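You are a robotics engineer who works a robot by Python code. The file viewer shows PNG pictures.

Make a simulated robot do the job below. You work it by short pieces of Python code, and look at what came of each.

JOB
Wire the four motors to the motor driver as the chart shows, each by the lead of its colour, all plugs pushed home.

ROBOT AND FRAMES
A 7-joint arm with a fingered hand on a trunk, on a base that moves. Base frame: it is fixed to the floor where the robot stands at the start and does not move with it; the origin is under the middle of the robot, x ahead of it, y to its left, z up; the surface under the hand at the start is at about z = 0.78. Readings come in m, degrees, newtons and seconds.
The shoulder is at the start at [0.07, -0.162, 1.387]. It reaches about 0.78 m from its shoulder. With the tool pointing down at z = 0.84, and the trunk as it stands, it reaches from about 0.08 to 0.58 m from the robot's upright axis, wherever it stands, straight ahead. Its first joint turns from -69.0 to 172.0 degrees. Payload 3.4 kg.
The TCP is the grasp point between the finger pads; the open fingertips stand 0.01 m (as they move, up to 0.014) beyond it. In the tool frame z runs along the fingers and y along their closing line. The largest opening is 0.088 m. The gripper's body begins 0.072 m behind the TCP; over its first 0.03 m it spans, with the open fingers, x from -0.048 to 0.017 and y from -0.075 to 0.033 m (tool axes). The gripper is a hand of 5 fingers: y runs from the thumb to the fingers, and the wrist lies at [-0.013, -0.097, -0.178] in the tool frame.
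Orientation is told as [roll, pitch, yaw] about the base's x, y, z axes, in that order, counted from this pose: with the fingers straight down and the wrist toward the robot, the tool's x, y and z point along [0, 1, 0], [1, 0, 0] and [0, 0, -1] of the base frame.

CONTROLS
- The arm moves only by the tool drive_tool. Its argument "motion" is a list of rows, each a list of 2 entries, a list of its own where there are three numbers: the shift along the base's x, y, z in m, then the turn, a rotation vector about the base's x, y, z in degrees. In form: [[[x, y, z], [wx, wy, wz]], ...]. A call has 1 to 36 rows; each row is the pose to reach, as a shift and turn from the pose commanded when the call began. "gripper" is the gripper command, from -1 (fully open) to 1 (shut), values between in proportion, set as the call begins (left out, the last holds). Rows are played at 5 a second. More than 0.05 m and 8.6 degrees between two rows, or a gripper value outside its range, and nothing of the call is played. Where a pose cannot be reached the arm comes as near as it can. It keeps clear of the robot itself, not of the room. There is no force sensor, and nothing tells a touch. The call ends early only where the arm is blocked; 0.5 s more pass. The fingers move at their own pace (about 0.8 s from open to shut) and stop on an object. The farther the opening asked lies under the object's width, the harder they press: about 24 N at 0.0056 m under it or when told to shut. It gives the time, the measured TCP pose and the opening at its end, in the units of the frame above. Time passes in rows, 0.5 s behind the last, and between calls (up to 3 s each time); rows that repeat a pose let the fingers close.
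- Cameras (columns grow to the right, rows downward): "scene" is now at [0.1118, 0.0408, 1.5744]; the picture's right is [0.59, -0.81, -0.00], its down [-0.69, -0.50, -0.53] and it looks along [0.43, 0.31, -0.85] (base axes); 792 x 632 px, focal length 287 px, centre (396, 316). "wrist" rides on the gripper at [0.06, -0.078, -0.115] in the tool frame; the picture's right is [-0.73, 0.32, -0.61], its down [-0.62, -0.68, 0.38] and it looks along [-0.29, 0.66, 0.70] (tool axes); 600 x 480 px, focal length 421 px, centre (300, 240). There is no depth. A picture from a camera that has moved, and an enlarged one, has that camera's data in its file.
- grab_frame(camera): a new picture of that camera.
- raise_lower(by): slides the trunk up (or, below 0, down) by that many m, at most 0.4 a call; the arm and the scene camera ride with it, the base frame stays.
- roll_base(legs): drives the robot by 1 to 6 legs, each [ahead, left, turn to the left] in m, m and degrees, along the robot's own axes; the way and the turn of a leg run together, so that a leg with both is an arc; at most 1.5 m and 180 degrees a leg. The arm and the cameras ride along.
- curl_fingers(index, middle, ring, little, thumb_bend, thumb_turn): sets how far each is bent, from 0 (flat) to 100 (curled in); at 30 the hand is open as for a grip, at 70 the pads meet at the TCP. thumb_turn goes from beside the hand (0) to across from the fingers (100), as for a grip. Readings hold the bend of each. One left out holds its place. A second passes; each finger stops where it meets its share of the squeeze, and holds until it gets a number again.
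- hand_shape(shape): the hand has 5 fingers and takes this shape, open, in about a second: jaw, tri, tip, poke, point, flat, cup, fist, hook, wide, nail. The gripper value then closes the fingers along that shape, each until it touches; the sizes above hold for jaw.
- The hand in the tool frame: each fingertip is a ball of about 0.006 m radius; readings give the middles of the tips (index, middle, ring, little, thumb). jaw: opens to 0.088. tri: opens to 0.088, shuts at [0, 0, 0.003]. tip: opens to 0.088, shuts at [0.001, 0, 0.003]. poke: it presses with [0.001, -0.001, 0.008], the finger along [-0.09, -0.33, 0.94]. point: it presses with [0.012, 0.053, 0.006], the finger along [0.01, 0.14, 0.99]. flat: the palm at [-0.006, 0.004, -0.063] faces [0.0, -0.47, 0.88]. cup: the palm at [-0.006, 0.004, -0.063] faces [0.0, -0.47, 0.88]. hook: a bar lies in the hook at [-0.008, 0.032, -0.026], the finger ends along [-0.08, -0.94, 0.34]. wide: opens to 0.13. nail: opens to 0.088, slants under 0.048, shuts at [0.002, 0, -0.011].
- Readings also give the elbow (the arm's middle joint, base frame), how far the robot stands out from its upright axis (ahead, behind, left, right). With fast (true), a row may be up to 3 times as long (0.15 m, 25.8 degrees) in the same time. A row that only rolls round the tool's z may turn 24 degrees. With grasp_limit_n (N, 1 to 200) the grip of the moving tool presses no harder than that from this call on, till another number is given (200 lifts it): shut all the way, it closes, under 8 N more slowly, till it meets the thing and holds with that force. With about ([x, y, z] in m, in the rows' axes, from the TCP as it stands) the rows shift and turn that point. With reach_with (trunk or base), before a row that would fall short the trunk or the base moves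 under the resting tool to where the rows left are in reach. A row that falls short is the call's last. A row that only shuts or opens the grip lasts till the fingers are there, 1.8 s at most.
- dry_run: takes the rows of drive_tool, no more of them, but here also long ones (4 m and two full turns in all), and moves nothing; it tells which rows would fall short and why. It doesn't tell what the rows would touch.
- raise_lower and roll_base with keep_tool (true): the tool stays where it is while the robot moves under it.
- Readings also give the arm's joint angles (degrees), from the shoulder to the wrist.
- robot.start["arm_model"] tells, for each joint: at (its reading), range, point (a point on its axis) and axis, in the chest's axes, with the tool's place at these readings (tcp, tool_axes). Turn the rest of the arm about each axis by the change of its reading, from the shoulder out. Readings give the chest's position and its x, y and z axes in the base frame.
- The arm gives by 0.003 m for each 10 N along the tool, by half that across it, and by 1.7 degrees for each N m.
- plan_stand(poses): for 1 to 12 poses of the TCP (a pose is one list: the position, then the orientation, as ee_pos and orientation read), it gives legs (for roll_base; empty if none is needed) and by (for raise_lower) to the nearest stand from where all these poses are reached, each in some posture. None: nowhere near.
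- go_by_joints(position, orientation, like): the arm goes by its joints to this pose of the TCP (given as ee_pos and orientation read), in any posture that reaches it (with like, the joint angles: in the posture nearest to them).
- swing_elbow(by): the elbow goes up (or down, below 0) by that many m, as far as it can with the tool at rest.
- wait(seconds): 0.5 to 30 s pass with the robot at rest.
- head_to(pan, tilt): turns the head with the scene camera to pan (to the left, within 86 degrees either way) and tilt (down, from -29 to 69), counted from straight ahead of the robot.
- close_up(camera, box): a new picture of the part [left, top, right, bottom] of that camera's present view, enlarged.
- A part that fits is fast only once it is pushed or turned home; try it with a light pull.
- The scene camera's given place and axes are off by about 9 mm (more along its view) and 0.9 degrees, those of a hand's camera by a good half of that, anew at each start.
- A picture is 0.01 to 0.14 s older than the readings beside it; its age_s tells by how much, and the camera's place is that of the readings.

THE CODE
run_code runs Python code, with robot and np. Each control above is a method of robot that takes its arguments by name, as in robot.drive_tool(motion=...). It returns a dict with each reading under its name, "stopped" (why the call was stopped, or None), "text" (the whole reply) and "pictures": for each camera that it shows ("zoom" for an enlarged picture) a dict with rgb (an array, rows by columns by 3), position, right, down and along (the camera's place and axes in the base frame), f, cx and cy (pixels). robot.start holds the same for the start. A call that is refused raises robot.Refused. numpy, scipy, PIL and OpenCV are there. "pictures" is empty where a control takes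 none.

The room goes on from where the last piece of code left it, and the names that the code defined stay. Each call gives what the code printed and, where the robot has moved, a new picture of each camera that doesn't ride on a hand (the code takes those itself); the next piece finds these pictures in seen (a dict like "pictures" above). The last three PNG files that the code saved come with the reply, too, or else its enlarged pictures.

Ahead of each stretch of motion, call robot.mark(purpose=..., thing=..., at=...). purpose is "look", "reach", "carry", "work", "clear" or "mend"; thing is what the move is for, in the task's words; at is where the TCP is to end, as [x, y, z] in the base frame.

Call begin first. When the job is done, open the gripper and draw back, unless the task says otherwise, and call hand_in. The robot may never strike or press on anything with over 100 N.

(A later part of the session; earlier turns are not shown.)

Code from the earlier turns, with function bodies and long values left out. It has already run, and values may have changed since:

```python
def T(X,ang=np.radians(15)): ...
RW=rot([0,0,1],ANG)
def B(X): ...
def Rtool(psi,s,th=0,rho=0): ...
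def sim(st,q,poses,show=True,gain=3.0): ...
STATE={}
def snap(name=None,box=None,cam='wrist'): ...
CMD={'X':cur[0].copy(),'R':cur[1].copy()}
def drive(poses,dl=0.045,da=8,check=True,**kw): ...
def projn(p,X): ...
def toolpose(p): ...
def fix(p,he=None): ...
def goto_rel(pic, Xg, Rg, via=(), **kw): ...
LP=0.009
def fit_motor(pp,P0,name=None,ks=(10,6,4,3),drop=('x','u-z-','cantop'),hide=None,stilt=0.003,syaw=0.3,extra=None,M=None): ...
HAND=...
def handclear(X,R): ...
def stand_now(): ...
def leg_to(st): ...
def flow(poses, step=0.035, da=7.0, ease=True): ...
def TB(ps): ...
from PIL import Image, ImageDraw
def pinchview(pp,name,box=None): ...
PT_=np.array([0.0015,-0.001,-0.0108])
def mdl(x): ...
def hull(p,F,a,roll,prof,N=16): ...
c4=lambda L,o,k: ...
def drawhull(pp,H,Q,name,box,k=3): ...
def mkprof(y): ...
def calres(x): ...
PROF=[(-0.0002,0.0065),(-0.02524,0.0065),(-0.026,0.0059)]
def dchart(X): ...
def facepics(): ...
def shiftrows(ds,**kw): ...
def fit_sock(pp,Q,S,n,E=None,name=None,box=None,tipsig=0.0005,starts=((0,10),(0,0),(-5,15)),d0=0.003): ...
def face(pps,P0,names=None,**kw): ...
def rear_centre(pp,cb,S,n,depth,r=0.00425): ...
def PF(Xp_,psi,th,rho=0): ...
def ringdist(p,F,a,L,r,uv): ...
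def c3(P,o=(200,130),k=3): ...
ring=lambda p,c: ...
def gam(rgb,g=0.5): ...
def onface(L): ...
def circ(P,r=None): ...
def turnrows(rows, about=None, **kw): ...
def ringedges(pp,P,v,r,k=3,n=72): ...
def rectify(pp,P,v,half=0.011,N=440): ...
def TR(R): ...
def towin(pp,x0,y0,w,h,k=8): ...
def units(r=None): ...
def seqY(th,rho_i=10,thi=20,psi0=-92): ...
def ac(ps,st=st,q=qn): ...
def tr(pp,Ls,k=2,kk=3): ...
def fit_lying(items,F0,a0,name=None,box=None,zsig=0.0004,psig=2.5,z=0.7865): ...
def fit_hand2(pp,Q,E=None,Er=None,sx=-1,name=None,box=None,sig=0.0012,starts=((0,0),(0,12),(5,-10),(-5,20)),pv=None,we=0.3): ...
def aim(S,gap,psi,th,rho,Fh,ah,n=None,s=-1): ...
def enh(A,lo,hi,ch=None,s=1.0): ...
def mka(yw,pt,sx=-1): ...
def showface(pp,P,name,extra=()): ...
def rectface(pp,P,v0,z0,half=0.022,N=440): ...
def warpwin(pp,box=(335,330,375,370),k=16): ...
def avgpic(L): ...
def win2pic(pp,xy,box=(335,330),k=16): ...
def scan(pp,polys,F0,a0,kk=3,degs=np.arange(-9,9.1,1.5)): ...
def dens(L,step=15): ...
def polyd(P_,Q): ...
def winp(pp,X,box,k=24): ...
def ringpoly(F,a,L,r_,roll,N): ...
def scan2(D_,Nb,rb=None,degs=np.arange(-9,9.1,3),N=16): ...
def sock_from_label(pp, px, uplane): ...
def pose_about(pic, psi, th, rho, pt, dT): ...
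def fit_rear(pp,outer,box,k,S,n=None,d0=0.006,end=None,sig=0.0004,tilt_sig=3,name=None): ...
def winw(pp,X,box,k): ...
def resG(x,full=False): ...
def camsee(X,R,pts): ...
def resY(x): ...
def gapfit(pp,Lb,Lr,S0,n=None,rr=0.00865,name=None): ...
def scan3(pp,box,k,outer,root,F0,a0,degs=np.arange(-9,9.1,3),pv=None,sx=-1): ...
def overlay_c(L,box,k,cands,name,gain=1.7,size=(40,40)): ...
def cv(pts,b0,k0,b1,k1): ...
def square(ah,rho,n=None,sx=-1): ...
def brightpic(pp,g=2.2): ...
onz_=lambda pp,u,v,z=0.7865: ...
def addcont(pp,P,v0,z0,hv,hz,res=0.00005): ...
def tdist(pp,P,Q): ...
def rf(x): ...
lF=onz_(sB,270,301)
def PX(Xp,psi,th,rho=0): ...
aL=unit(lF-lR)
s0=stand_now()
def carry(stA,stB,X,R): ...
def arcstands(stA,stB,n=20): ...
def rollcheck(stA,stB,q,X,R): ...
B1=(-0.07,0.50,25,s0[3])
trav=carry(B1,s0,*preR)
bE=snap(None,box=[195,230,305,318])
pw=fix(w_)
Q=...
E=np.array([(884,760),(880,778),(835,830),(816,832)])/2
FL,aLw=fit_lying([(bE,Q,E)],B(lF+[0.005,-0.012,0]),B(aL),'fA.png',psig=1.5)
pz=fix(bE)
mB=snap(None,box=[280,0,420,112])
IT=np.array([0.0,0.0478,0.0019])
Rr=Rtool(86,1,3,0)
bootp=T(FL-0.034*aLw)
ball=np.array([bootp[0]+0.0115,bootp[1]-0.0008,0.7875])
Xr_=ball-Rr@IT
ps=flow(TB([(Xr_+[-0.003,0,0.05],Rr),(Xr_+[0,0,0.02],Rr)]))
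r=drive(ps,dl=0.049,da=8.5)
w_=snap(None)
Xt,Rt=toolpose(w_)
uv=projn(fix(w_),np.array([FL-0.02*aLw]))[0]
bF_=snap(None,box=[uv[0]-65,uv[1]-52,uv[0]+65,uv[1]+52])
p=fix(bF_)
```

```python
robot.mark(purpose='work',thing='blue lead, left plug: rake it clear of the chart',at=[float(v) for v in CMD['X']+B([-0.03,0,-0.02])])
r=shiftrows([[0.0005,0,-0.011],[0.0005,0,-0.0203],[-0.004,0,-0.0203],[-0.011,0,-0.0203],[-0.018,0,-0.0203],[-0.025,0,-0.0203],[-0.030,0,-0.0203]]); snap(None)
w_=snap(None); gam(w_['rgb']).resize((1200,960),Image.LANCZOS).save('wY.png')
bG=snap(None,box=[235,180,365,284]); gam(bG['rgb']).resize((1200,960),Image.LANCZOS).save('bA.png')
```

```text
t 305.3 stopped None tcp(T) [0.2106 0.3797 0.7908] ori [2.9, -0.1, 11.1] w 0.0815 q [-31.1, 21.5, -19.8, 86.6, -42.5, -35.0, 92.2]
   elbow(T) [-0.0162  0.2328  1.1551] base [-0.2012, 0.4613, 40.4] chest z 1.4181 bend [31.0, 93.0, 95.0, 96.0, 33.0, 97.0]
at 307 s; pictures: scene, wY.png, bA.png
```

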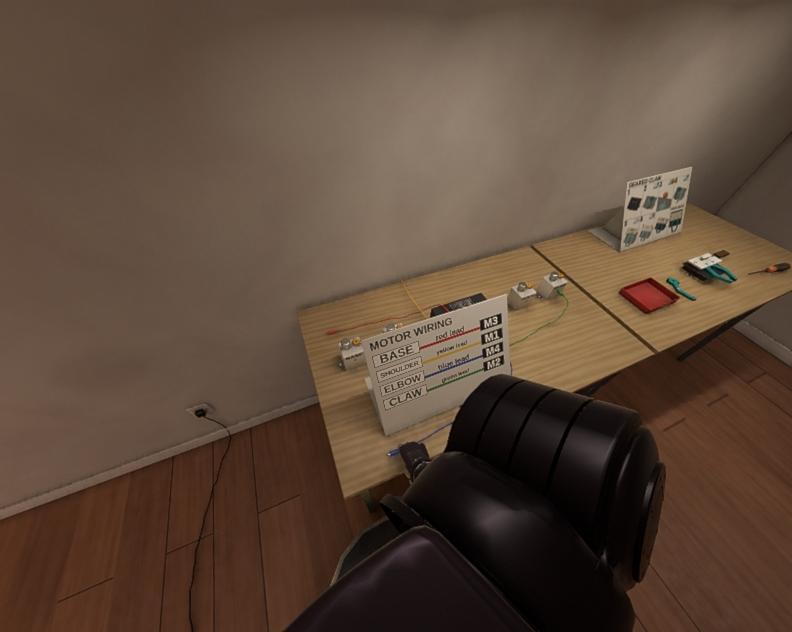

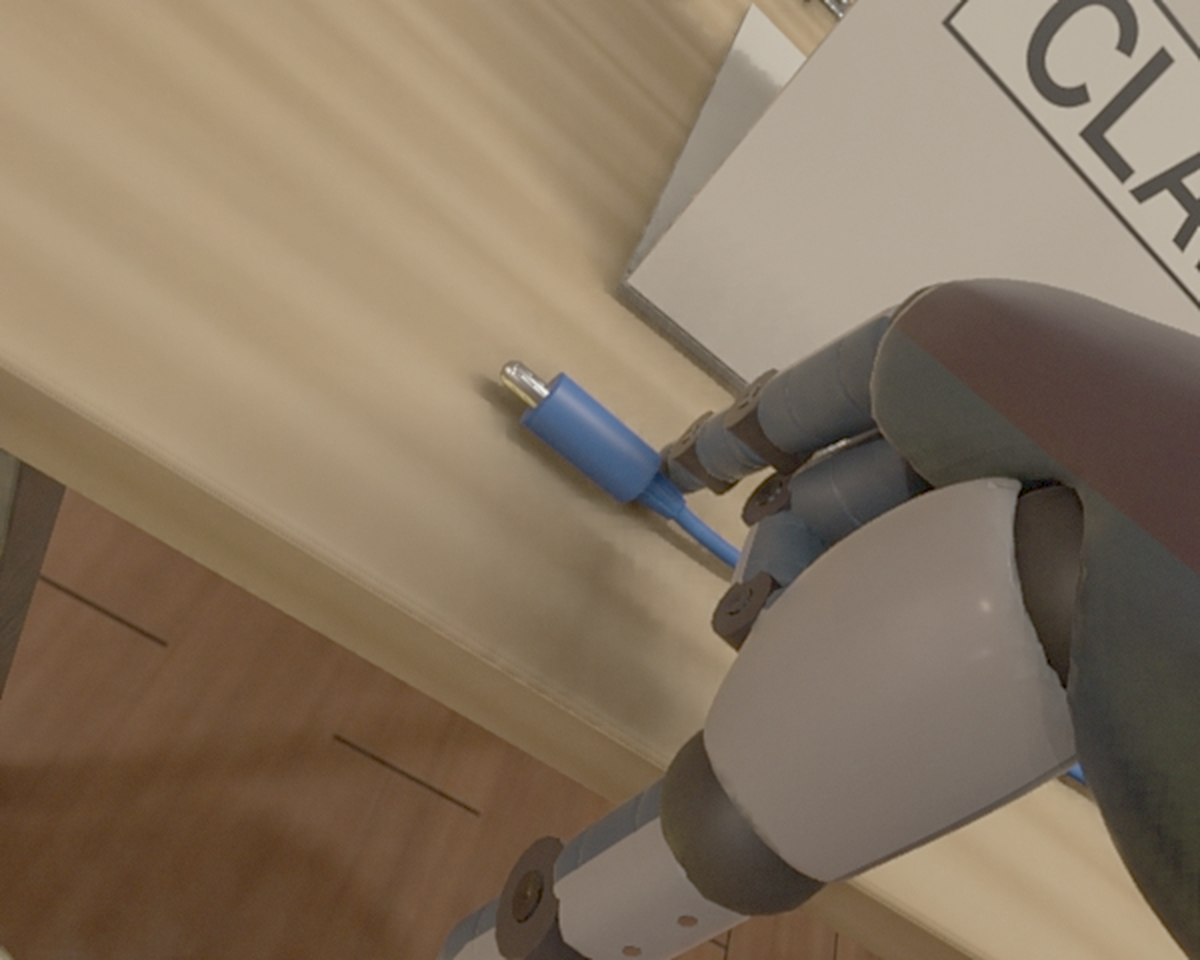

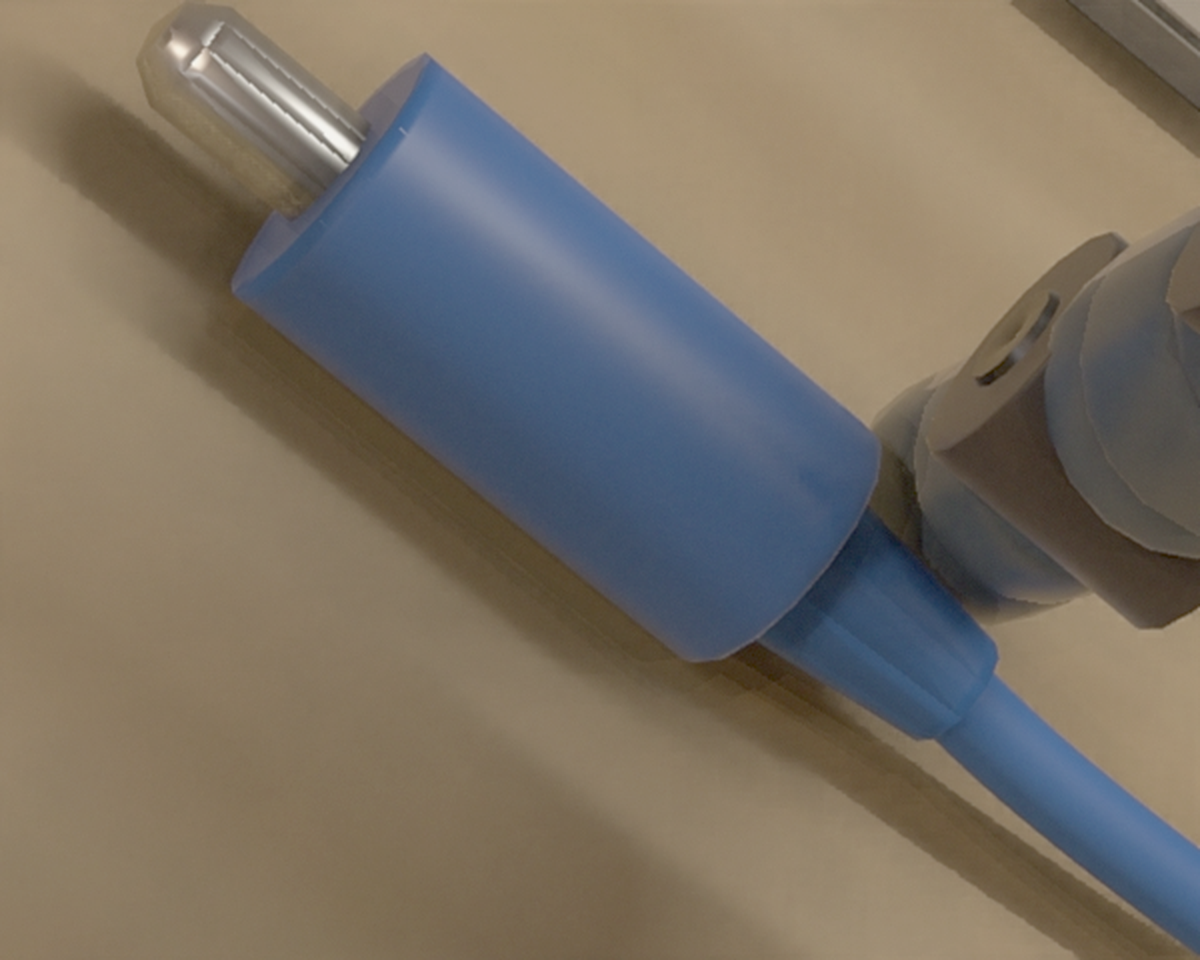

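```python
Q=tr(bG,[[(362,106),(395,72),(427,53)],[(436,61),(872,430)],[(879,445),(877,480),(868,505)],[(755,641),(722,658),(695,660)],[(682,655),(240,299)],[(233,285),(246,252),(270,216)]],kk=4)
E=np.array([(998,655),(993,675),(940,737),(920,737)])/2
FL,aLw=fit_lying([(bG,Q,E)],FL+B([-0.028,0,0]),aLw,None,psig=1.5)
Xp=T(FL-0.0315*aLw); Xp[2]=0.7868; psi_=np.degrees(np.arctan2(T(aLw)[1],T(aLw)[0])); print(Xp,psi_)
tg=PX(Xp,psi_,3,0); print(tg[0],handclear(*tg))
robot.mark(purpose='reach',thing='blue lead, left plug',at=[float(v) for v in B(tg[0])])
r=shiftrows([[0.008,0,0.002],[0.022,0,0.006]])
via=TB([PX(Xp+[-0.004,0,0.02],psi_,3,0),PX(Xp+[0,0,0.016],psi_,3,0),PX(Xp+[0,0,0.012],psi_,3,0)])
r=goto_rel(snap(None),*via[-1],via=via[:-1],dl=0.03,gripper=0.4545); print(r['fingertips']); snap(None)
bH=snap(None,box=[200,230,345,346]); pinchview(bH,'rB.png')
```

```text
cost 6.2 F [0.2505 0.4113 0.7881] rear [0.2492 0.3854 0.7872] psi 87.1 pitch 1.9
[0.2489 0.3799 0.7868] 87.14416246181996
[0.2499 0.3789 0.7759] {'cam': 118, 'bar': 155, 'little': 17, 'palm': 31, 'fing': 6}
t 307.7 stopped None tcp(T) [0.2323 0.3802 0.7953] ori [2.9, -0.1, 11.1] w 0.0815 q [-28.9, 23.6, -20.2, 87.5, -37.5, -36.3, 89.2]
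   elbow(T) [0.0024 0.229  1.1556] base [-0.2012, 0.4613, 40.4] chest z 1.4181 bend [31.0, 93.0, 95.0, 96.0, 33.0, 97.0]
t 309.1 stopped None tcp(T) [0.2505 0.3784 0.7872] ori [3.1, -0.1, 12.1] w 0.0365 q [-25.7, 24.0, -20.6, 83.6, -35.9, -33.9, 88.3]
   elbow(T) [0.017  0.2334 1.1498] base [-0.2012, 0.4613, 40.4] chest z 1.4181 bend [66.0, 93.0, 95.0, 96.0, 40.0, 100.0]
[[0.0013, 0.0216, -0.0115], [-0.0083, -0.0029, -0.0392], [-0.0207, -0.0063, -0.0466], [-0.0296, -0.0064, -0.0519], [0.0008, -0.0235, -0.0121]]
at 309 s; pictures: scene, rB.png
```

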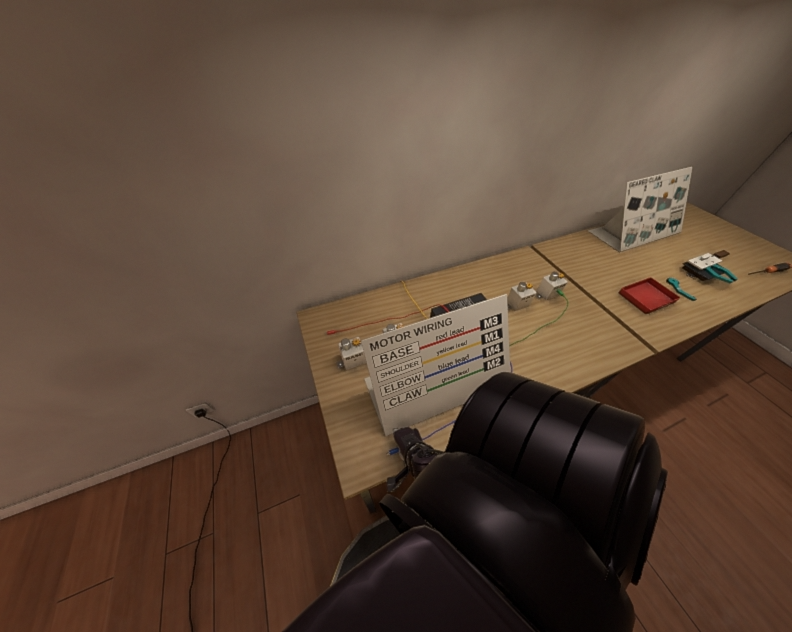

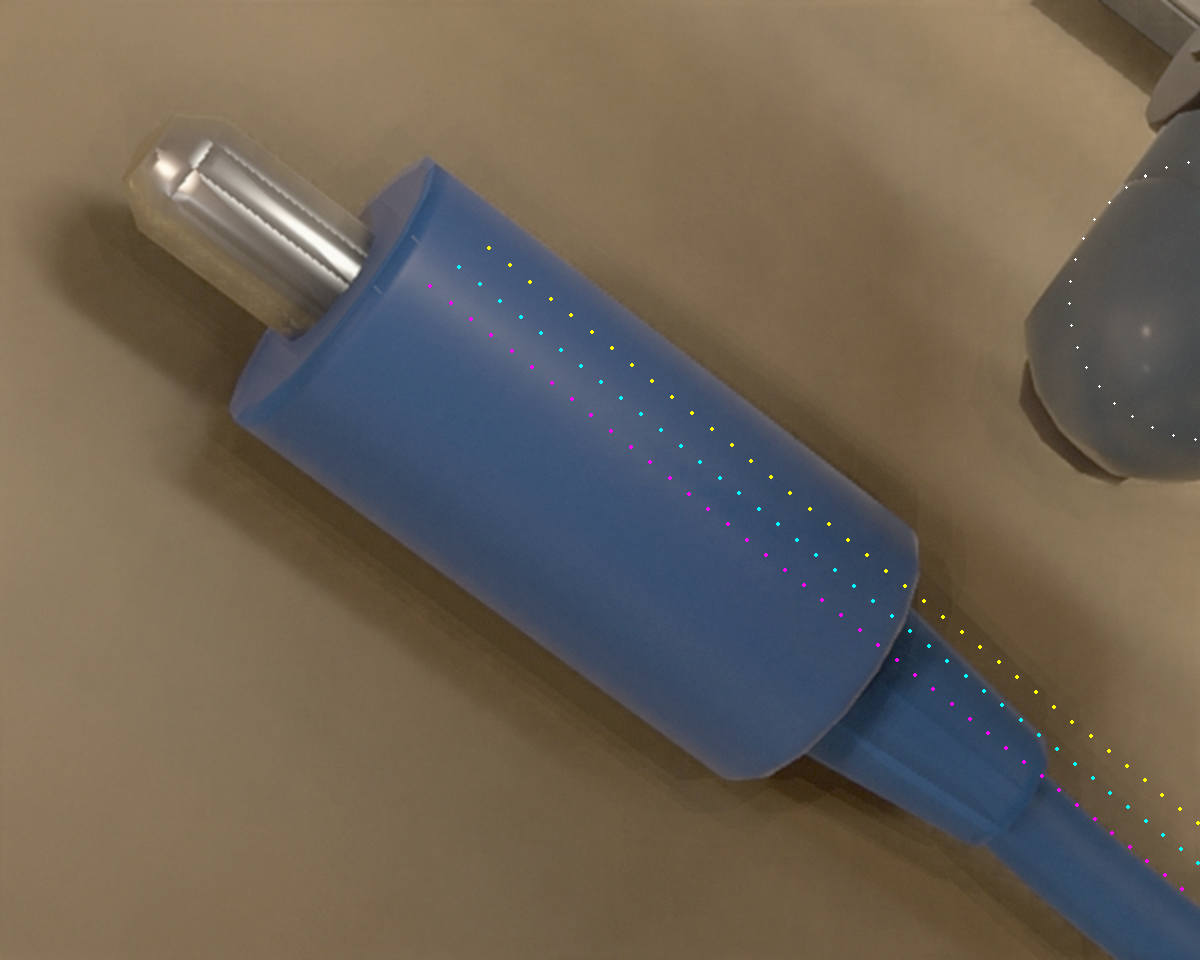

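```python
print(PROF,LP,HAND)
w=snap(); w=snap('a.png'); pinchview(w,'b.png'); print(w['tips'], STATE.get('opening'))
```

```text
[(-0.0002, 0.0065), (-0.02524, 0.0065), (-0.026, 0.0059)] 0.009 {'cam': [(array([ 0.051 , -0.0926, -0.1251]), 0.003), (array([ 0.051 , -0.0753, -0.1085]), 0.003), (array([ 0.051 , -0.0857, -0.1323]), 0.003), (array([ 0.051 , -0.0683, -0.1157]), 0.003), (array([ 0.051 , -0.0787, -0.1395]), 0.003), (array([ 0.051 , -0.0614, -0.1229]), 0.003), (array([ 0.061 , -0.0926, -0.1251]), 0.003), (array([ 0.061 , -0.0753, -0.1085]), 0.003), (array([ 0.061 , -0.0857, -0.1323]), 0.003), (array([ 0.061 , -0.0683, -0.1157]), 0.003), (array([ 0.061 , -0.0787, -0.1395]), 0.003), (array([ 0.061 , -0.0614, -0.1229]), 0.003), (array([ 0.071 , -0.0926, -0.1251]), 0.003), (array([ 0.071 , -0.0753, -0.1085]), 0.003), (array([ 0.071 , -0.0857, -0.1323]), 0.003), (array([ 0.071 , -0.0683, -0.1157]), 0.003), (array([ 0.071 , -0.0787, -0.1395]), 0.003), (array([ 0.071 , -0.0614, -0.1229]), 0.003)], 'bar': [(array([ 0.0467, -0.0787, -0.1185]), 0.008), (array([ 0.031 , -0.0814, -0.1277]), 0.008)], 'little': [([-0.034, 0.011, -0.034], 0.0065), ([-0.037, 0.02, -0.05], 0.008), ([-0.033, -0.003, -0.043], 0.006), ([-0.024, 0.006, -0.029], 0.007)], 'palm': [([-0.035, 0.012, -0.07], 0.014), ([-0.033, -0.02, -0.09], 0.015), ([0.005, 0.025, -0.06], 0.012), ([-0.02, 0.028, -0.062], 0.012), ([0.002, -0.035, -0.06], 0.018), ([-0.013, -0.055, -0.12], 0.04), ([-0.013, -0.075, -0.15], 0.042)], 'fing': [([0.004, 0.034, -0.028], 0.008), ([0.001, -0.036, -0.02], 0.009), ([0.003, 0.02, -0.018], 0.008)]}
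[[ 0.0013  0.0216 -0.0115]
 [-0.0083 -0.0029 -0.0392]
 [-0.0207 -0.0063 -0.0466]
 [-0.0296 -0.0064 -0.0519]
 [ 0.0008 -0.0235 -0.0121]] None
at 309 s; pictures: a.png, b.png
```

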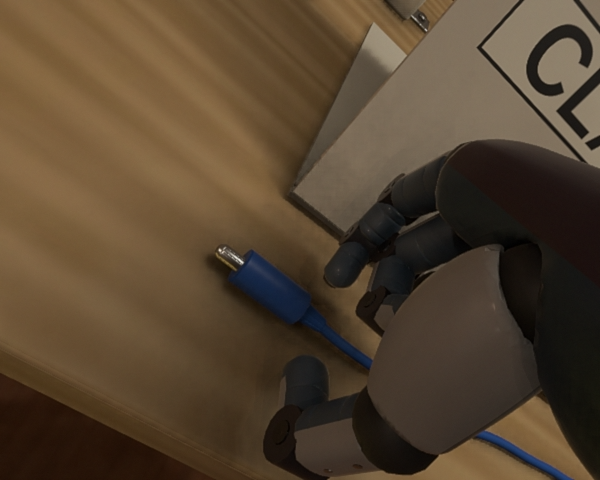

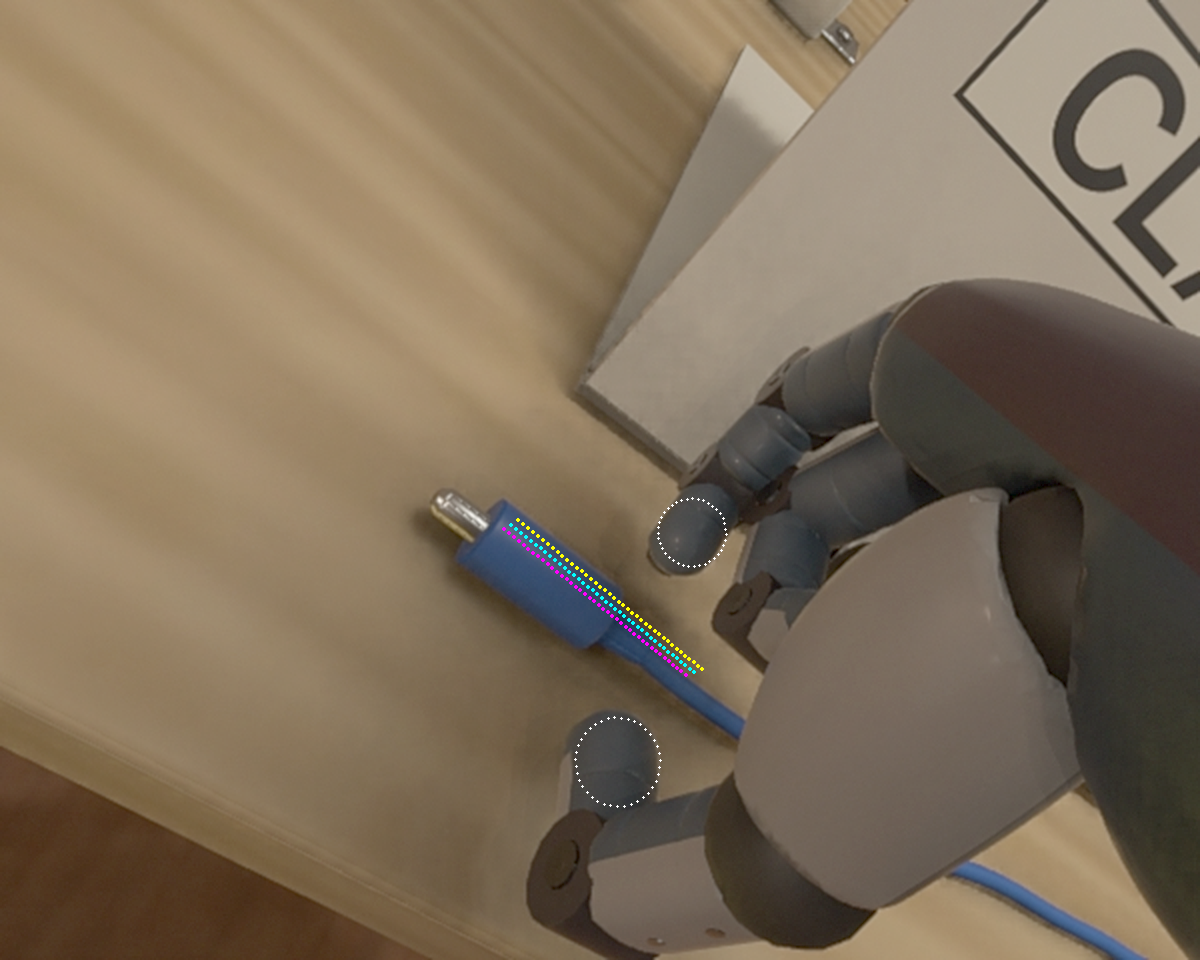

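```python
Q=tr(w,[[(515,505),(612,583)],[(466,567),(578,644)]],kk=3)
Q2=tr(w,[[(486,514),(499,502)]],kk=2)
print(T(FL),T(aLw))
F1,a1=fit_lying([(w,np.vstack([Q,Q2]),None)],FL,aLw,'c.png',box=[190,220,370,370])
Xt,Rt=toolpose(w); print(T(Xt), tg[0], Xp)
g=snap('b.png',[200,230,345,346])
```

```text
[0.2505 0.4113 0.7881] [0.0498 0.9982 0.0337]
cost 7.8 F [0.2551 0.4108 0.7859] rear [0.2535 0.3848 0.7862] psi 86.6 pitch -0.6
[0.2501 0.3793 0.7868] [0.2499 0.3789 0.7759] [0.2489 0.3799 0.7868]
at 309 s; pictures: c.png, b.png
```

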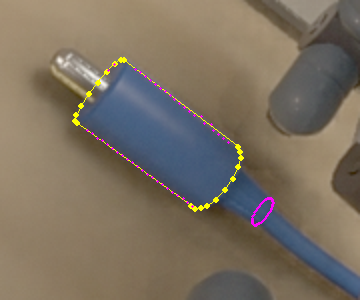

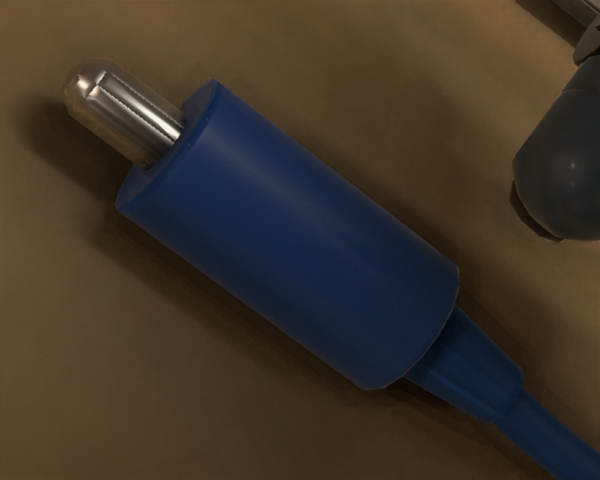

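```python
Qg=tr(g,[[(225,85),(452,261)],[(123,213),(360,386)],[(118,200),(129,172)],[(187,99),(211,82)],[(459,272),(459,296)],[(370,390),(386,388),(402,378)]],k=1,kk=5)
F2,a2=fit_lying([(g,Qg,None)],FL,aLw,'c.png')
F3,a3=fit_lying([(g,Qg,None)],FL,aLw,zsig=0.01,psig=10)
print(STATE['text'][:1500] if 'text' in STATE else STATE)
```

```text
cost 6.0 F [0.2548 0.4108 0.7868] rear [0.2533 0.3849 0.7867] psi 86.8 pitch 0.0
cost 4.7 F [0.2547 0.4111 0.7869] rear [0.2527 0.3852 0.7876] psi 85.7 pitch -1.5
time_s: 309.1
ee_pos: [0.144, 0.4303, 0.7872]
orientation: [3.1, -0.1, 12.1]
gripper_width: 0.0365
shape: nail
bend: [66.0, 93.0, 95.0, 96.0, 40.0, 100.0]
fingertips: [[0.0013, 0.0216, -0.0115], [-0.0083, -0.0029, -0.0392], [-0.0207, -0.0063, -0.0466], [-0.0296, -0.0064, -0.0519], [0.0008, -0.0235, -0.0121]]
joint angles: [-25.7, 24.0, -20.6, 83.6, -35.9, -33.9, 88.3]
elbow: [-0.044, 0.2298, 1.1498]
joints allow a turn about the tool's z of: [100.0, -330.0]
trunk travel left (down, up): [-0.905, 0.035]
robot x, y, heading: [-0.2012, 0.4613, 40.4]
stands out: [0.294, 0.261, 0.261, 0.349]
chest position: [-0.2011, 0.4588, 1.4181]
chest axes: [[0.7601, 0.6498, 0.0007], [-0.6498, 0.7601, 0.0016], [0.0005, -0.0017, 1.0]]
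head pan, tilt: [-48.0, 50.1]
at 309 s; pictures: c.png
```

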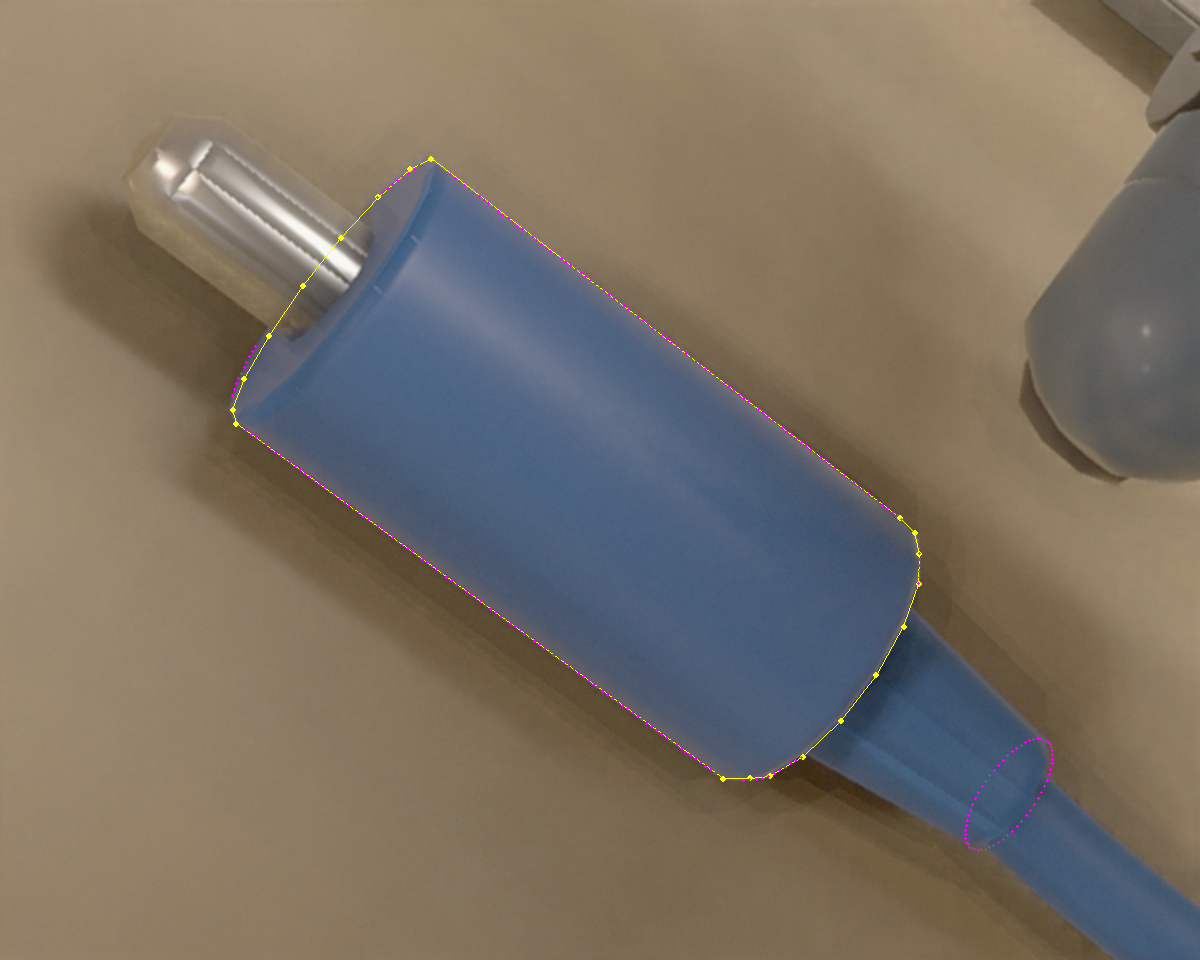

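```python
FL,aLw=F2,a2
rear=T(FL-0.026*aLw); psi_=86.8
Xp=rear-0.0052*T(aLw); Xp[2]=0.7868; tg=PX(Xp,psi_,3,0); print(Xp,tg[0],handclear(*tg))
robot.mark(purpose='reach',thing='blue lead, left plug',at=B(tg[0]).tolist())
r=goto_rel(g,B(tg[0]),RW@tg[1],via=[(B(tg[0]+[-0.001,0,0.004]),RW@tg[1])])
snap(); w=snap('a.png'); pinchview(w,'b.png'); g=snap('c.png',[200,230,380,374]); print(T(toolpose(w)[0]),w['tips'])
```

```text
[0.253  0.3797 0.7868] [0.254  0.3787 0.7759] {'cam': 118, 'bar': 151, 'little': 17, 'palm': 27, 'fing': 6}
t 310.2 stopped None tcp(T) [0.2544 0.3784 0.7775] ori [3.1, -0.1, 12.1] w 0.0247 q [-23.9, 22.9, -20.1, 79.6, -37.4, -31.6, 89.2]
   elbow(T) [0.0193 0.2403 1.1447] base [-0.2012, 0.4613, 40.4] chest z 1.4181 bend [70.0, 93.0, 95.0, 96.0, 50.0, 100.0]
[0.2544 0.3788 0.7772] [[ 0.0027  0.0174 -0.0113]
 [-0.0083 -0.0029 -0.0392]
 [-0.0207 -0.0063 -0.0466]
 [-0.0296 -0.0064 -0.0519]
 [ 0.0008 -0.0176 -0.0107]]
at 310 s; pictures: scene, a.png, b.png, c.png
```

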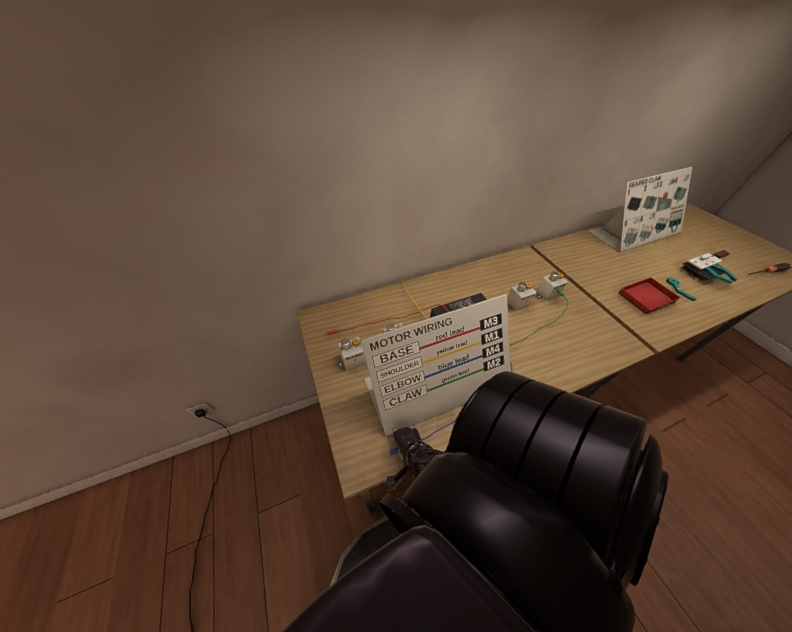

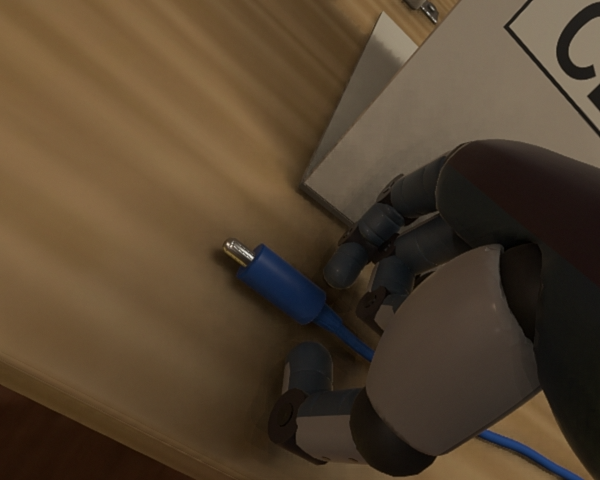

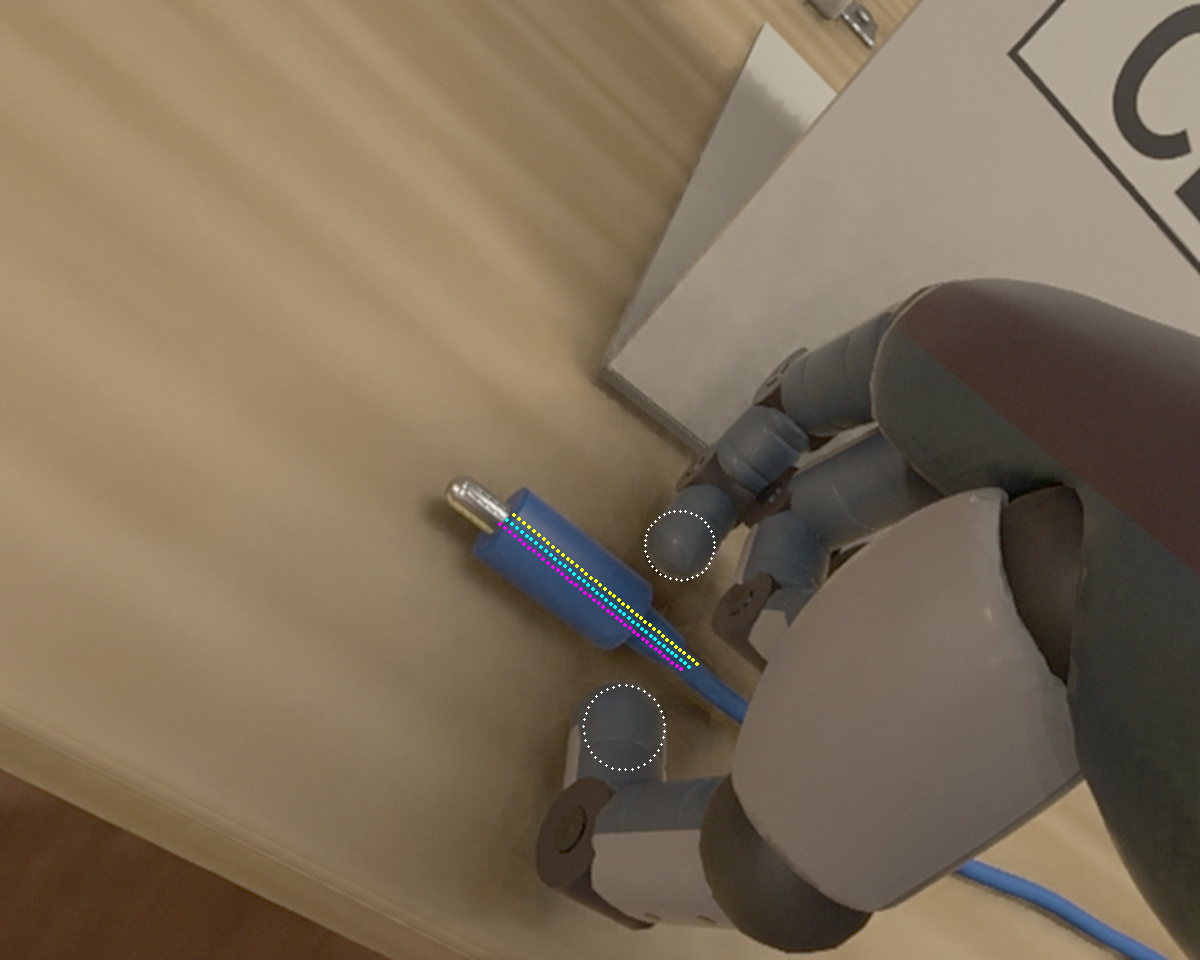

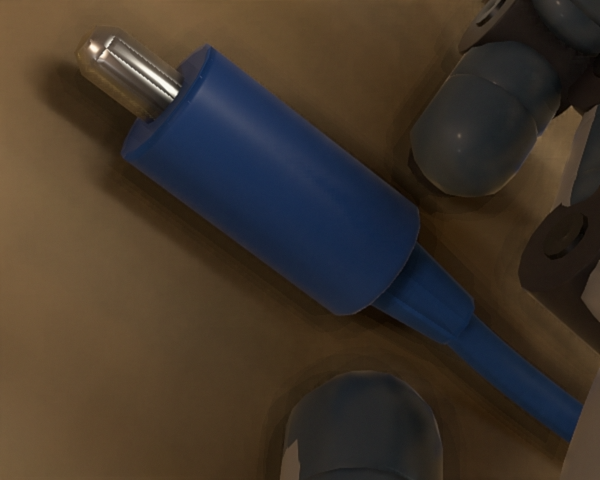

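```python
Qg=tr(g,[[(215,50),(412,203)],[(128,162),(333,312)],[(123,148),(134,121)],[(180,66),(203,47)],[(419,211),(419,236)],[(342,316),(357,314),(372,304)]],k=1,kk=5)
F2,a2=fit_lying([(g,Qg,None)],FL,aLw,'c.png')
F3,a3=fit_lying([(g,Qg,None)],FL,aLw,zsig=0.01,psig=10)
Xt,Rt=toolpose(g)
for F_,a_ in ((F2,a2),(F3,a3)):
    l_=np.cross([0,0,1],a_)
    print([(1e3*np.array([d@a_,d@l_,d[2]])).round(1) for d in [Xt+Rt@g['tips'][i]-(F_-0.026*a_) for i in (0,4)]+[Xt+Rt@PT_-(F_-0.026*a_)]])
```

```text
cost 10.0 F [0.255  0.4109 0.7878] rear [0.2538 0.3849 0.7874] psi 87.4 pitch 0.8
cost 4.1 F [0.2546 0.4114 0.7882] rear [0.2528 0.3855 0.7887] psi 86.0 pitch -1.1
[array([ -4.1, -18.2,   1.2]), array([-5.7, 16.8,  0.5]), array([-5.1,  0.2,  0.7])]
[array([ -4.1, -19.4,  -0.1]), array([-6.6, 15.6, -0.8]), array([-5.6, -1. , -0.7])]
at 310 s; pictures: c.png
```

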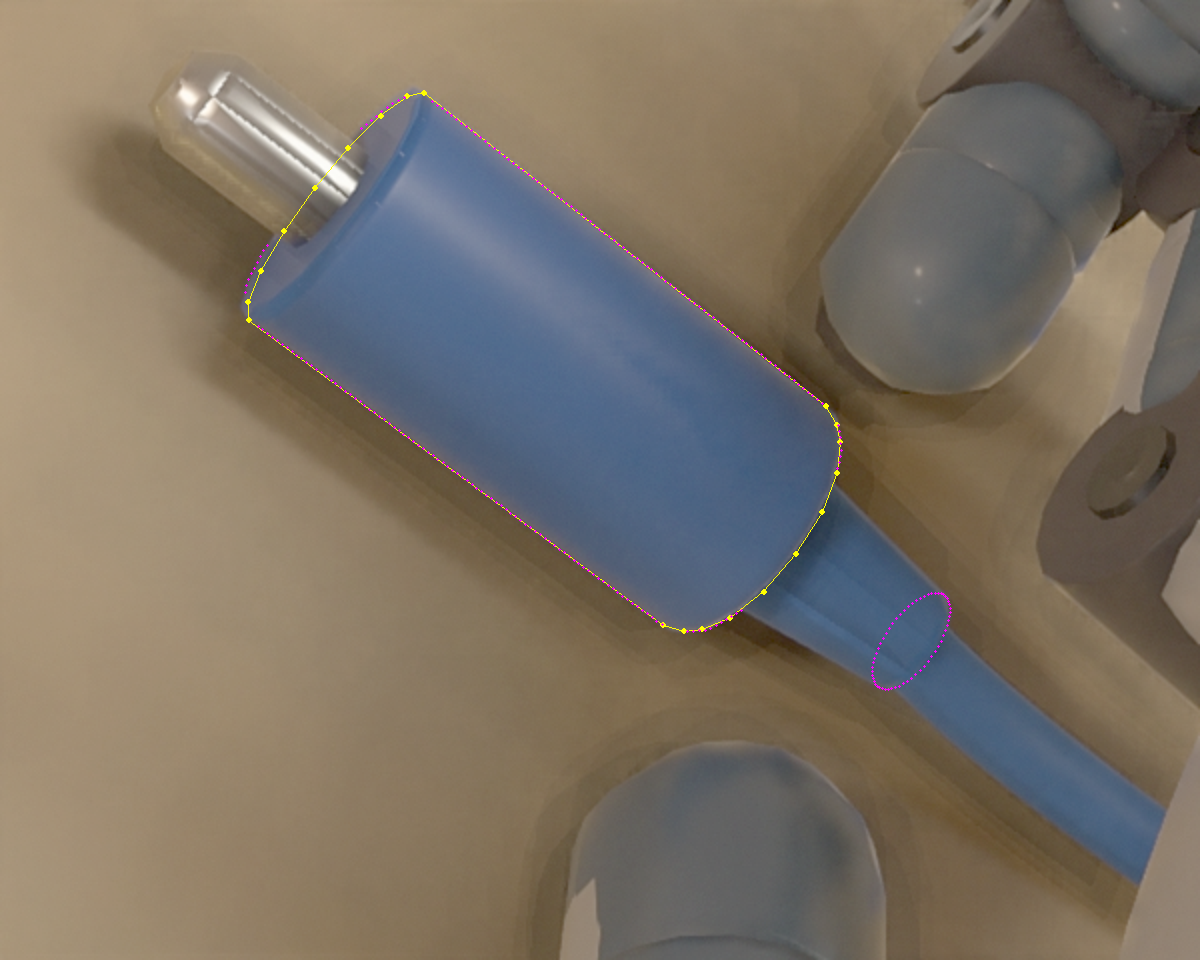

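```python
robot.mark(purpose='reach',thing='blue lead, left plug',at=CMD['X'].tolist())
r=shiftrows([[0,0,-0.0005]]*6,gripper=1,grasp_limit_n=5)
snap(); w=snap('a.png'); g=snap('c.png',[200,230,380,374]); print(T(toolpose(w)[0]),w['tips'])
```

```text
t 312.3 stopped None tcp(T) [0.2545 0.3785 0.7777] ori [3.1, -0.1, 12.1] w 0.002 q [-23.9, 22.9, -20.2, 79.6, -37.3, -31.6, 89.2]
   elbow(T) [0.02   0.2419 1.146 ] base [-0.2012, 0.4613, 40.4] chest z 1.4181 bend [76.0, 96.0, 99.0, 100.0, 50.0, 100.0]
[0.2545 0.3789 0.7774] [[ 0.0034  0.0042 -0.011 ]
 [-0.0079 -0.0019 -0.0442]
 [-0.0211 -0.0056 -0.0508]
 [-0.0313 -0.0062 -0.0558]
 [ 0.0024 -0.0121 -0.0121]]
at 312 s; pictures: scene, a.png, c.png
```

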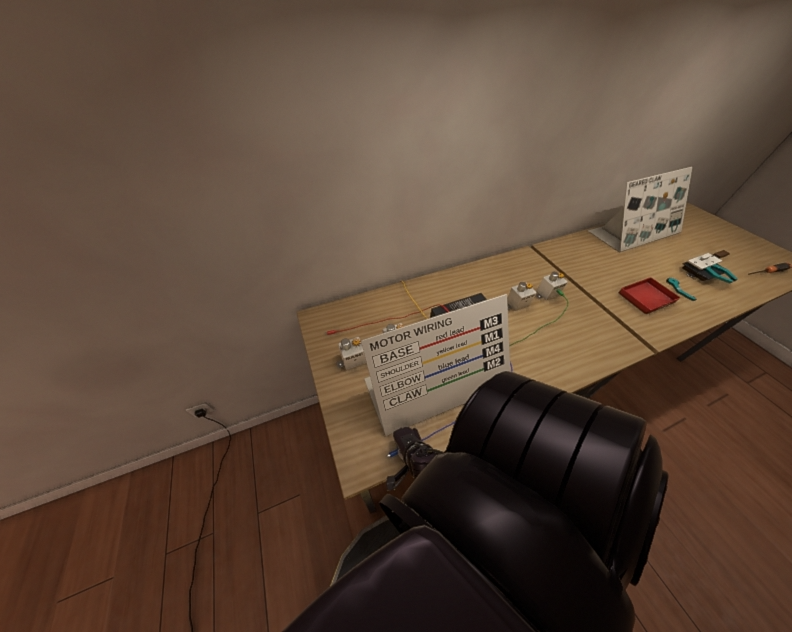

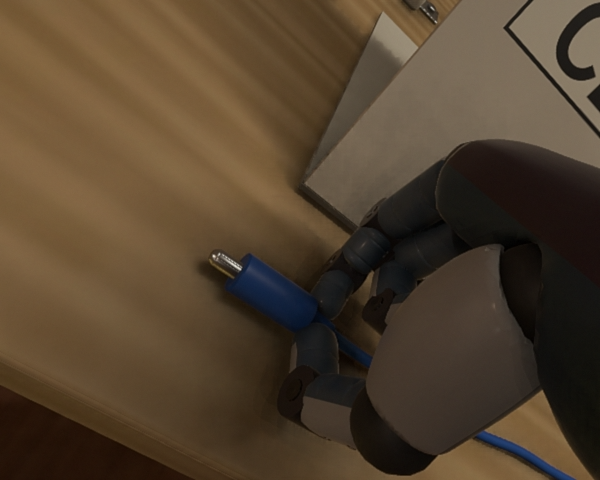

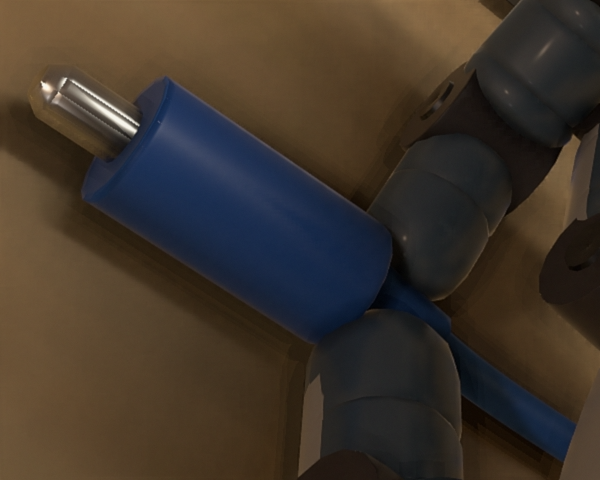

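```python
st=stand_now(); print(st)
B2=(0.04,0.10,25,st[3])
X0,R0=T(CMD['X']),RW.T@CMD['R']
q0=STATE['joint angles']
for Xc,psi in (([0.215,0.27,0.87],50),([0.22,0.30,0.86],60),([0.225,0.33,0.85],70),([0.22,0.26,0.86],45)):
    print('---',Xc,psi)
    pc=PX(Xc,psi,6,0)
    q1,wst=sim(st,q0,[(X0+[0,0,0.024],R0),pc],show=False,gain=0); print(q1.round(),wst,handclear(*pc))
    rollcheck(st,B2,q1,*pc); Xe,Re_=carry(st,B2,*pc); print('after roll',Xe,leg_to(B2))
    q2,wst=sim(B2,q1,[PX([0.36,-0.21,0.85],12,10),PX([0.50,-0.257,0.825],0,10)],gain=0)
```

```text
(np.float64(-0.07495105074356773), np.float64(0.4976559755417744), 25.4, 1.4181)
--- [0.215, 0.27, 0.87] 50
[-45.  22.  -1. 104. -28. -50. 102.] (np.float64(21.327536024294155), np.float64(0.11663908777208369), np.float64(1.339733992608227e-11)) {'cam': 165, 'bar': 183, 'little': 98, 'palm': 101, 'fing': 84}
roll: hand {'cam': 60, 'bar': 79, 'little': 47, 'palm': 25, 'fing': 12} arm 0.084 max axis u 0.040
after roll [ 0.3289 -0.1306  0.8591] [-0.06530299174673182, -0.4087544912863042, -0.3999999999999986]
   [ 0.3606 -0.2109  0.8391] [-34.  16.  13.  91. -20. -60. 115.] mar 21 clear 0.09 err 0.0 elbow [ 0.08 -0.16  1.16]
   [ 0.5004 -0.258   0.8141] [ -1.  25.  13.  51. -16. -56. 114.] mar 20 clear 0.076 err 0.0 elbow [ 0.25 -0.13  1.14]
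--- [0.22, 0.3, 0.86] 60
[-42.  23.  -6. 102. -31. -46.  99.] (np.float64(23.778956181885462), np.float64(0.11663908777208369), np.float64(1.339733992608227e-11)) {'cam': 170, 'bar': 187, 'little': 88, 'palm': 90, 'fing': 73}
roll: hand {'cam': 58, 'bar': 77, 'little': 27, 'palm': 7, 'fing': -8} arm 0.074 max axis u 0.040
after roll [ 0.3342 -0.1005  0.8491] [-0.06530299174673182, -0.4087544912863042, -0.3999999999999986]
   [ 0.3606 -0.2109  0.8391] [-34.  16.  13.  91. -21. -60. 114.] mar 21 clear 0.083 err 0.0 elbow [ 0.08 -0.16  1.16]
   [ 0.5004 -0.258   0.8141] [ -1.  25.  13.  51. -16. -56. 114.] mar 20 clear 0.076 err 0.0 elbow [ 0.25 -0.13  1.14]
--- [0.225, 0.33, 0.85] 70
[-39.  25. -11. 100. -32. -43.  95.] (np.float64(26.901196987667085), np.float64(0.11663908777208369), np.float64(1.339733992608227e-11)) {'cam': 174, 'bar': 189, 'little': 78, 'palm': 80, 'fing': 63}
roll: hand {'cam': 62, 'bar': 77, 'little': 7, 'palm': -9, 'fing': -8} arm 0.061 max axis u 0.040
after roll [ 0.3396 -0.0704  0.8391] [-0.06530299174673182, -0.4087544912863042, -0.3999999999999986]
   [ 0.3606 -0.2109  0.8391] [-34.  16.  13.  91. -21. -60. 114.] mar 21 clear 0.068 err 0.0 elbow [ 0.08 -0.16  1.16]
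   [ 0.5004 -0.258   0.8141] [ -1.  25.  14.  51. -16. -56. 114.] mar 20 clear 0.076 err 0.0 elbow [ 0.25 -0.13  1.14]
--- [0.22, 0.26, 0.86] 45
[-42.  20.   0. 101. -27. -51. 104.] (np.float64(23.564820201435012), np.float64(0.11663908777208369), np.float64(1.339733992608227e-11)) {'cam': 150, 'bar': 168, 'little': 88, 'palm': 94, 'fing': 77}
roll: hand {'cam': 47, 'bar': 67, 'little': 43, 'palm': 22, 'fing': 7} arm 0.076 max axis u 0.040
after roll [ 0.3337 -0.1407  0.8491] [-0.06530299174673182, -0.4087544912863042, -0.3999999999999986]
   [ 0.3606 -0.2109  0.8391] [-34.  16.  13.  91. -21. -60. 114.] mar 21 clear 0.09 err 0.0 elbow [ 0.08 -0.16  1.16]
   [ 0.5004 -0.258   0.8141] [ -1.  25.  14.  51. -16. -56. 114.] mar 20 clear 0.076 err 0.0 elbow [ 0.25 -0.13  1.14]
at 312 s; pictures: none, as the robot has not moved
```

```python
for B2 in ((0.04,0.10,25,st[3]),(0.03,0.07,25,st[3]),(0.03,0.05,20,st[3])):
  for Xc,psi in (([0.20,0.235,0.87],45),([0.21,0.22,0.865],40)):
    print('---',B2,Xc,psi)
    pc=PX(Xc,psi,6,0)
    q1,wst=sim(st,q0,[(X0+[0,0,0.024],R0),pc],show=False,gain=0); print(q1.round(),np.round(wst,3))
    rollcheck(st,B2,q1,*pc); Xe,Re_=carry(st,B2,*pc); print('after roll',Xe,np.round(leg_to(B2),3))
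    q2,wst=sim(B2,q1,[PX([0.40,-0.235,0.845],8,10),PX([0.51,-0.257,0.825],0,10)],gain=0)
```

```text
--- (0.04, 0.1, 25, 1.4181) [0.2, 0.235, 0.87] 45
[-48.  22.   3. 103. -27. -48. 106.] [17.821  0.117  0.   ]
roll: hand {'cam': 75, 'bar': 95, 'little': 71, 'palm': 49, 'fing': 35} arm 0.104 max axis u 0.040
after roll [ 0.3136 -0.1655  0.8591] [-0.065 -0.409 -0.4  ]
   [ 0.4005 -0.2359  0.8341] [-27.  20.  14.  83. -16. -61. 114.] mar 20 clear 0.088 err 0.0 elbow [ 0.12 -0.16  1.15]
   [ 0.5104 -0.258   0.8141] [  1.  26.  12.  48. -16. -55. 114.] mar 20 clear 0.069 err 0.0 elbow [ 0.26 -0.13  1.14]
--- (0.04, 0.1, 25, 1.4181) [0.21, 0.22, 0.865] 40
[-46.  22.   4. 100. -25. -50. 107.] [20.011  0.117  0.   ]
roll: hand {'cam': 61, 'bar': 81, 'little': 65, 'palm': 45, 'fing': 30} arm 0.093 max axis u 0.040
after roll [ 0.3234 -0.1806  0.8541] [-0.065 -0.409 -0.4  ]
   [ 0.4005 -0.2359  0.8341] [-27.  20.  14.  83. -16. -61. 114.] mar 20 clear 0.088 err 0.0 elbow [ 0.12 -0.16  1.15]
   [ 0.5104 -0.258   0.8141] [  1.  26.  12.  48. -16. -55. 114.] mar 20 clear 0.069 err 0.0 elbow [ 0.26 -0.13  1.14]
--- (0.03, 0.07, 25, 1.4181) [0.2, 0.235, 0.87] 45
[-48.  22.   3. 103. -27. -48. 106.] [17.821  0.117  0.   ]
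roll: hand {'cam': 89, 'bar': 109, 'little': 80, 'palm': 59, 'fing': 44} arm 0.116 max axis u 0.030
after roll [ 0.3036 -0.1955  0.8591] [-0.087 -0.432 -0.4  ]
   [ 0.4005 -0.2359  0.8341] [-24.  18.  13.  84. -19. -64. 114.] mar 17 clear 0.088 err 0.0 elbow [ 0.12 -0.17  1.14]
   [ 0.5104 -0.258   0.8141] [  3.  23.  11.  49. -19. -58. 115.] mar 17 clear 0.069 err 0.0 elbow [ 0.25 -0.14  1.14]
--- (0.03, 0.07, 25, 1.4181) [0.21, 0.22, 0.865] 40
[-46.  22.   4. 100. -25. -50. 107.] [20.011  0.117  0.   ]
roll: hand {'cam': 74, 'bar': 94, 'little': 74, 'palm': 53, 'fing': 39} arm 0.104 max axis u 0.030
after roll [ 0.3134 -0.2106  0.8541] [-0.087 -0.432 -0.4  ]
   [ 0.4005 -0.2359  0.8341] [-24.  18.  12.  84. -19. -64. 114.] mar 17 clear 0.088 err 0.0 elbow [ 0.12 -0.17  1.14]
   [ 0.5104 -0.258   0.8141] [  3.  23.  11.  49. -19. -58. 115.] mar 17 clear 0.069 err 0.0 elbow [ 0.25 -0.14  1.14]
--- (0.03, 0.05, 20, 1.4181) [0.2, 0.235, 0.87] 45
[-48.  22.   3. 103. -27. -48. 106.] [17.821  0.117  0.   ]
roll: hand {'cam': 104, 'bar': 123, 'little': 92, 'palm': 71, 'fing': 56} arm 0.129 max axis u 0.030
after roll [ 0.2794 -0.2384  0.8591] [-0.076 -0.454 -5.4  ]
   [ 0.4005 -0.2359  0.8341] [-19.  15.   8.  85. -23. -67. 112.] mar 14 clear 0.088 err 0.0 elbow [ 0.11 -0.18  1.13]
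   [ 0.5104 -0.258   0.8141] [  8.  19.   8.  49. -24. -60. 115.] mar 15 clear 0.069 err 0.0 elbow [ 0.25 -0.15  1.13]
--- (0.03, 0.05, 20, 1.4181) [0.21, 0.22, 0.865] 40
[-46.  22.   4. 100. -25. -50. 107.] [20.011  0.117  0.   ]
roll: hand {'cam': 89, 'bar': 108, 'little': 86, 'palm': 65, 'fing': 51} arm 0.119 max axis u 0.030
after roll [ 0.2878 -0.2543  0.8541] [-0.076 -0.454 -5.4  ]
   [ 0.4005 -0.2359  0.8341] [-19.  15.   8.  85. -23. -67. 112.] mar 14 clear 0.088 err 0.0 elbow [ 0.11 -0.18  1.13]
   [ 0.5104 -0.258   0.8141] [  8.  19.   8.  49. -24. -60. 115.] mar 15 clear 0.069 err 0.0 elbow [ 0.25 -0.15  1.13]
at 312 s; pictures: none, as the robot has not moved
```

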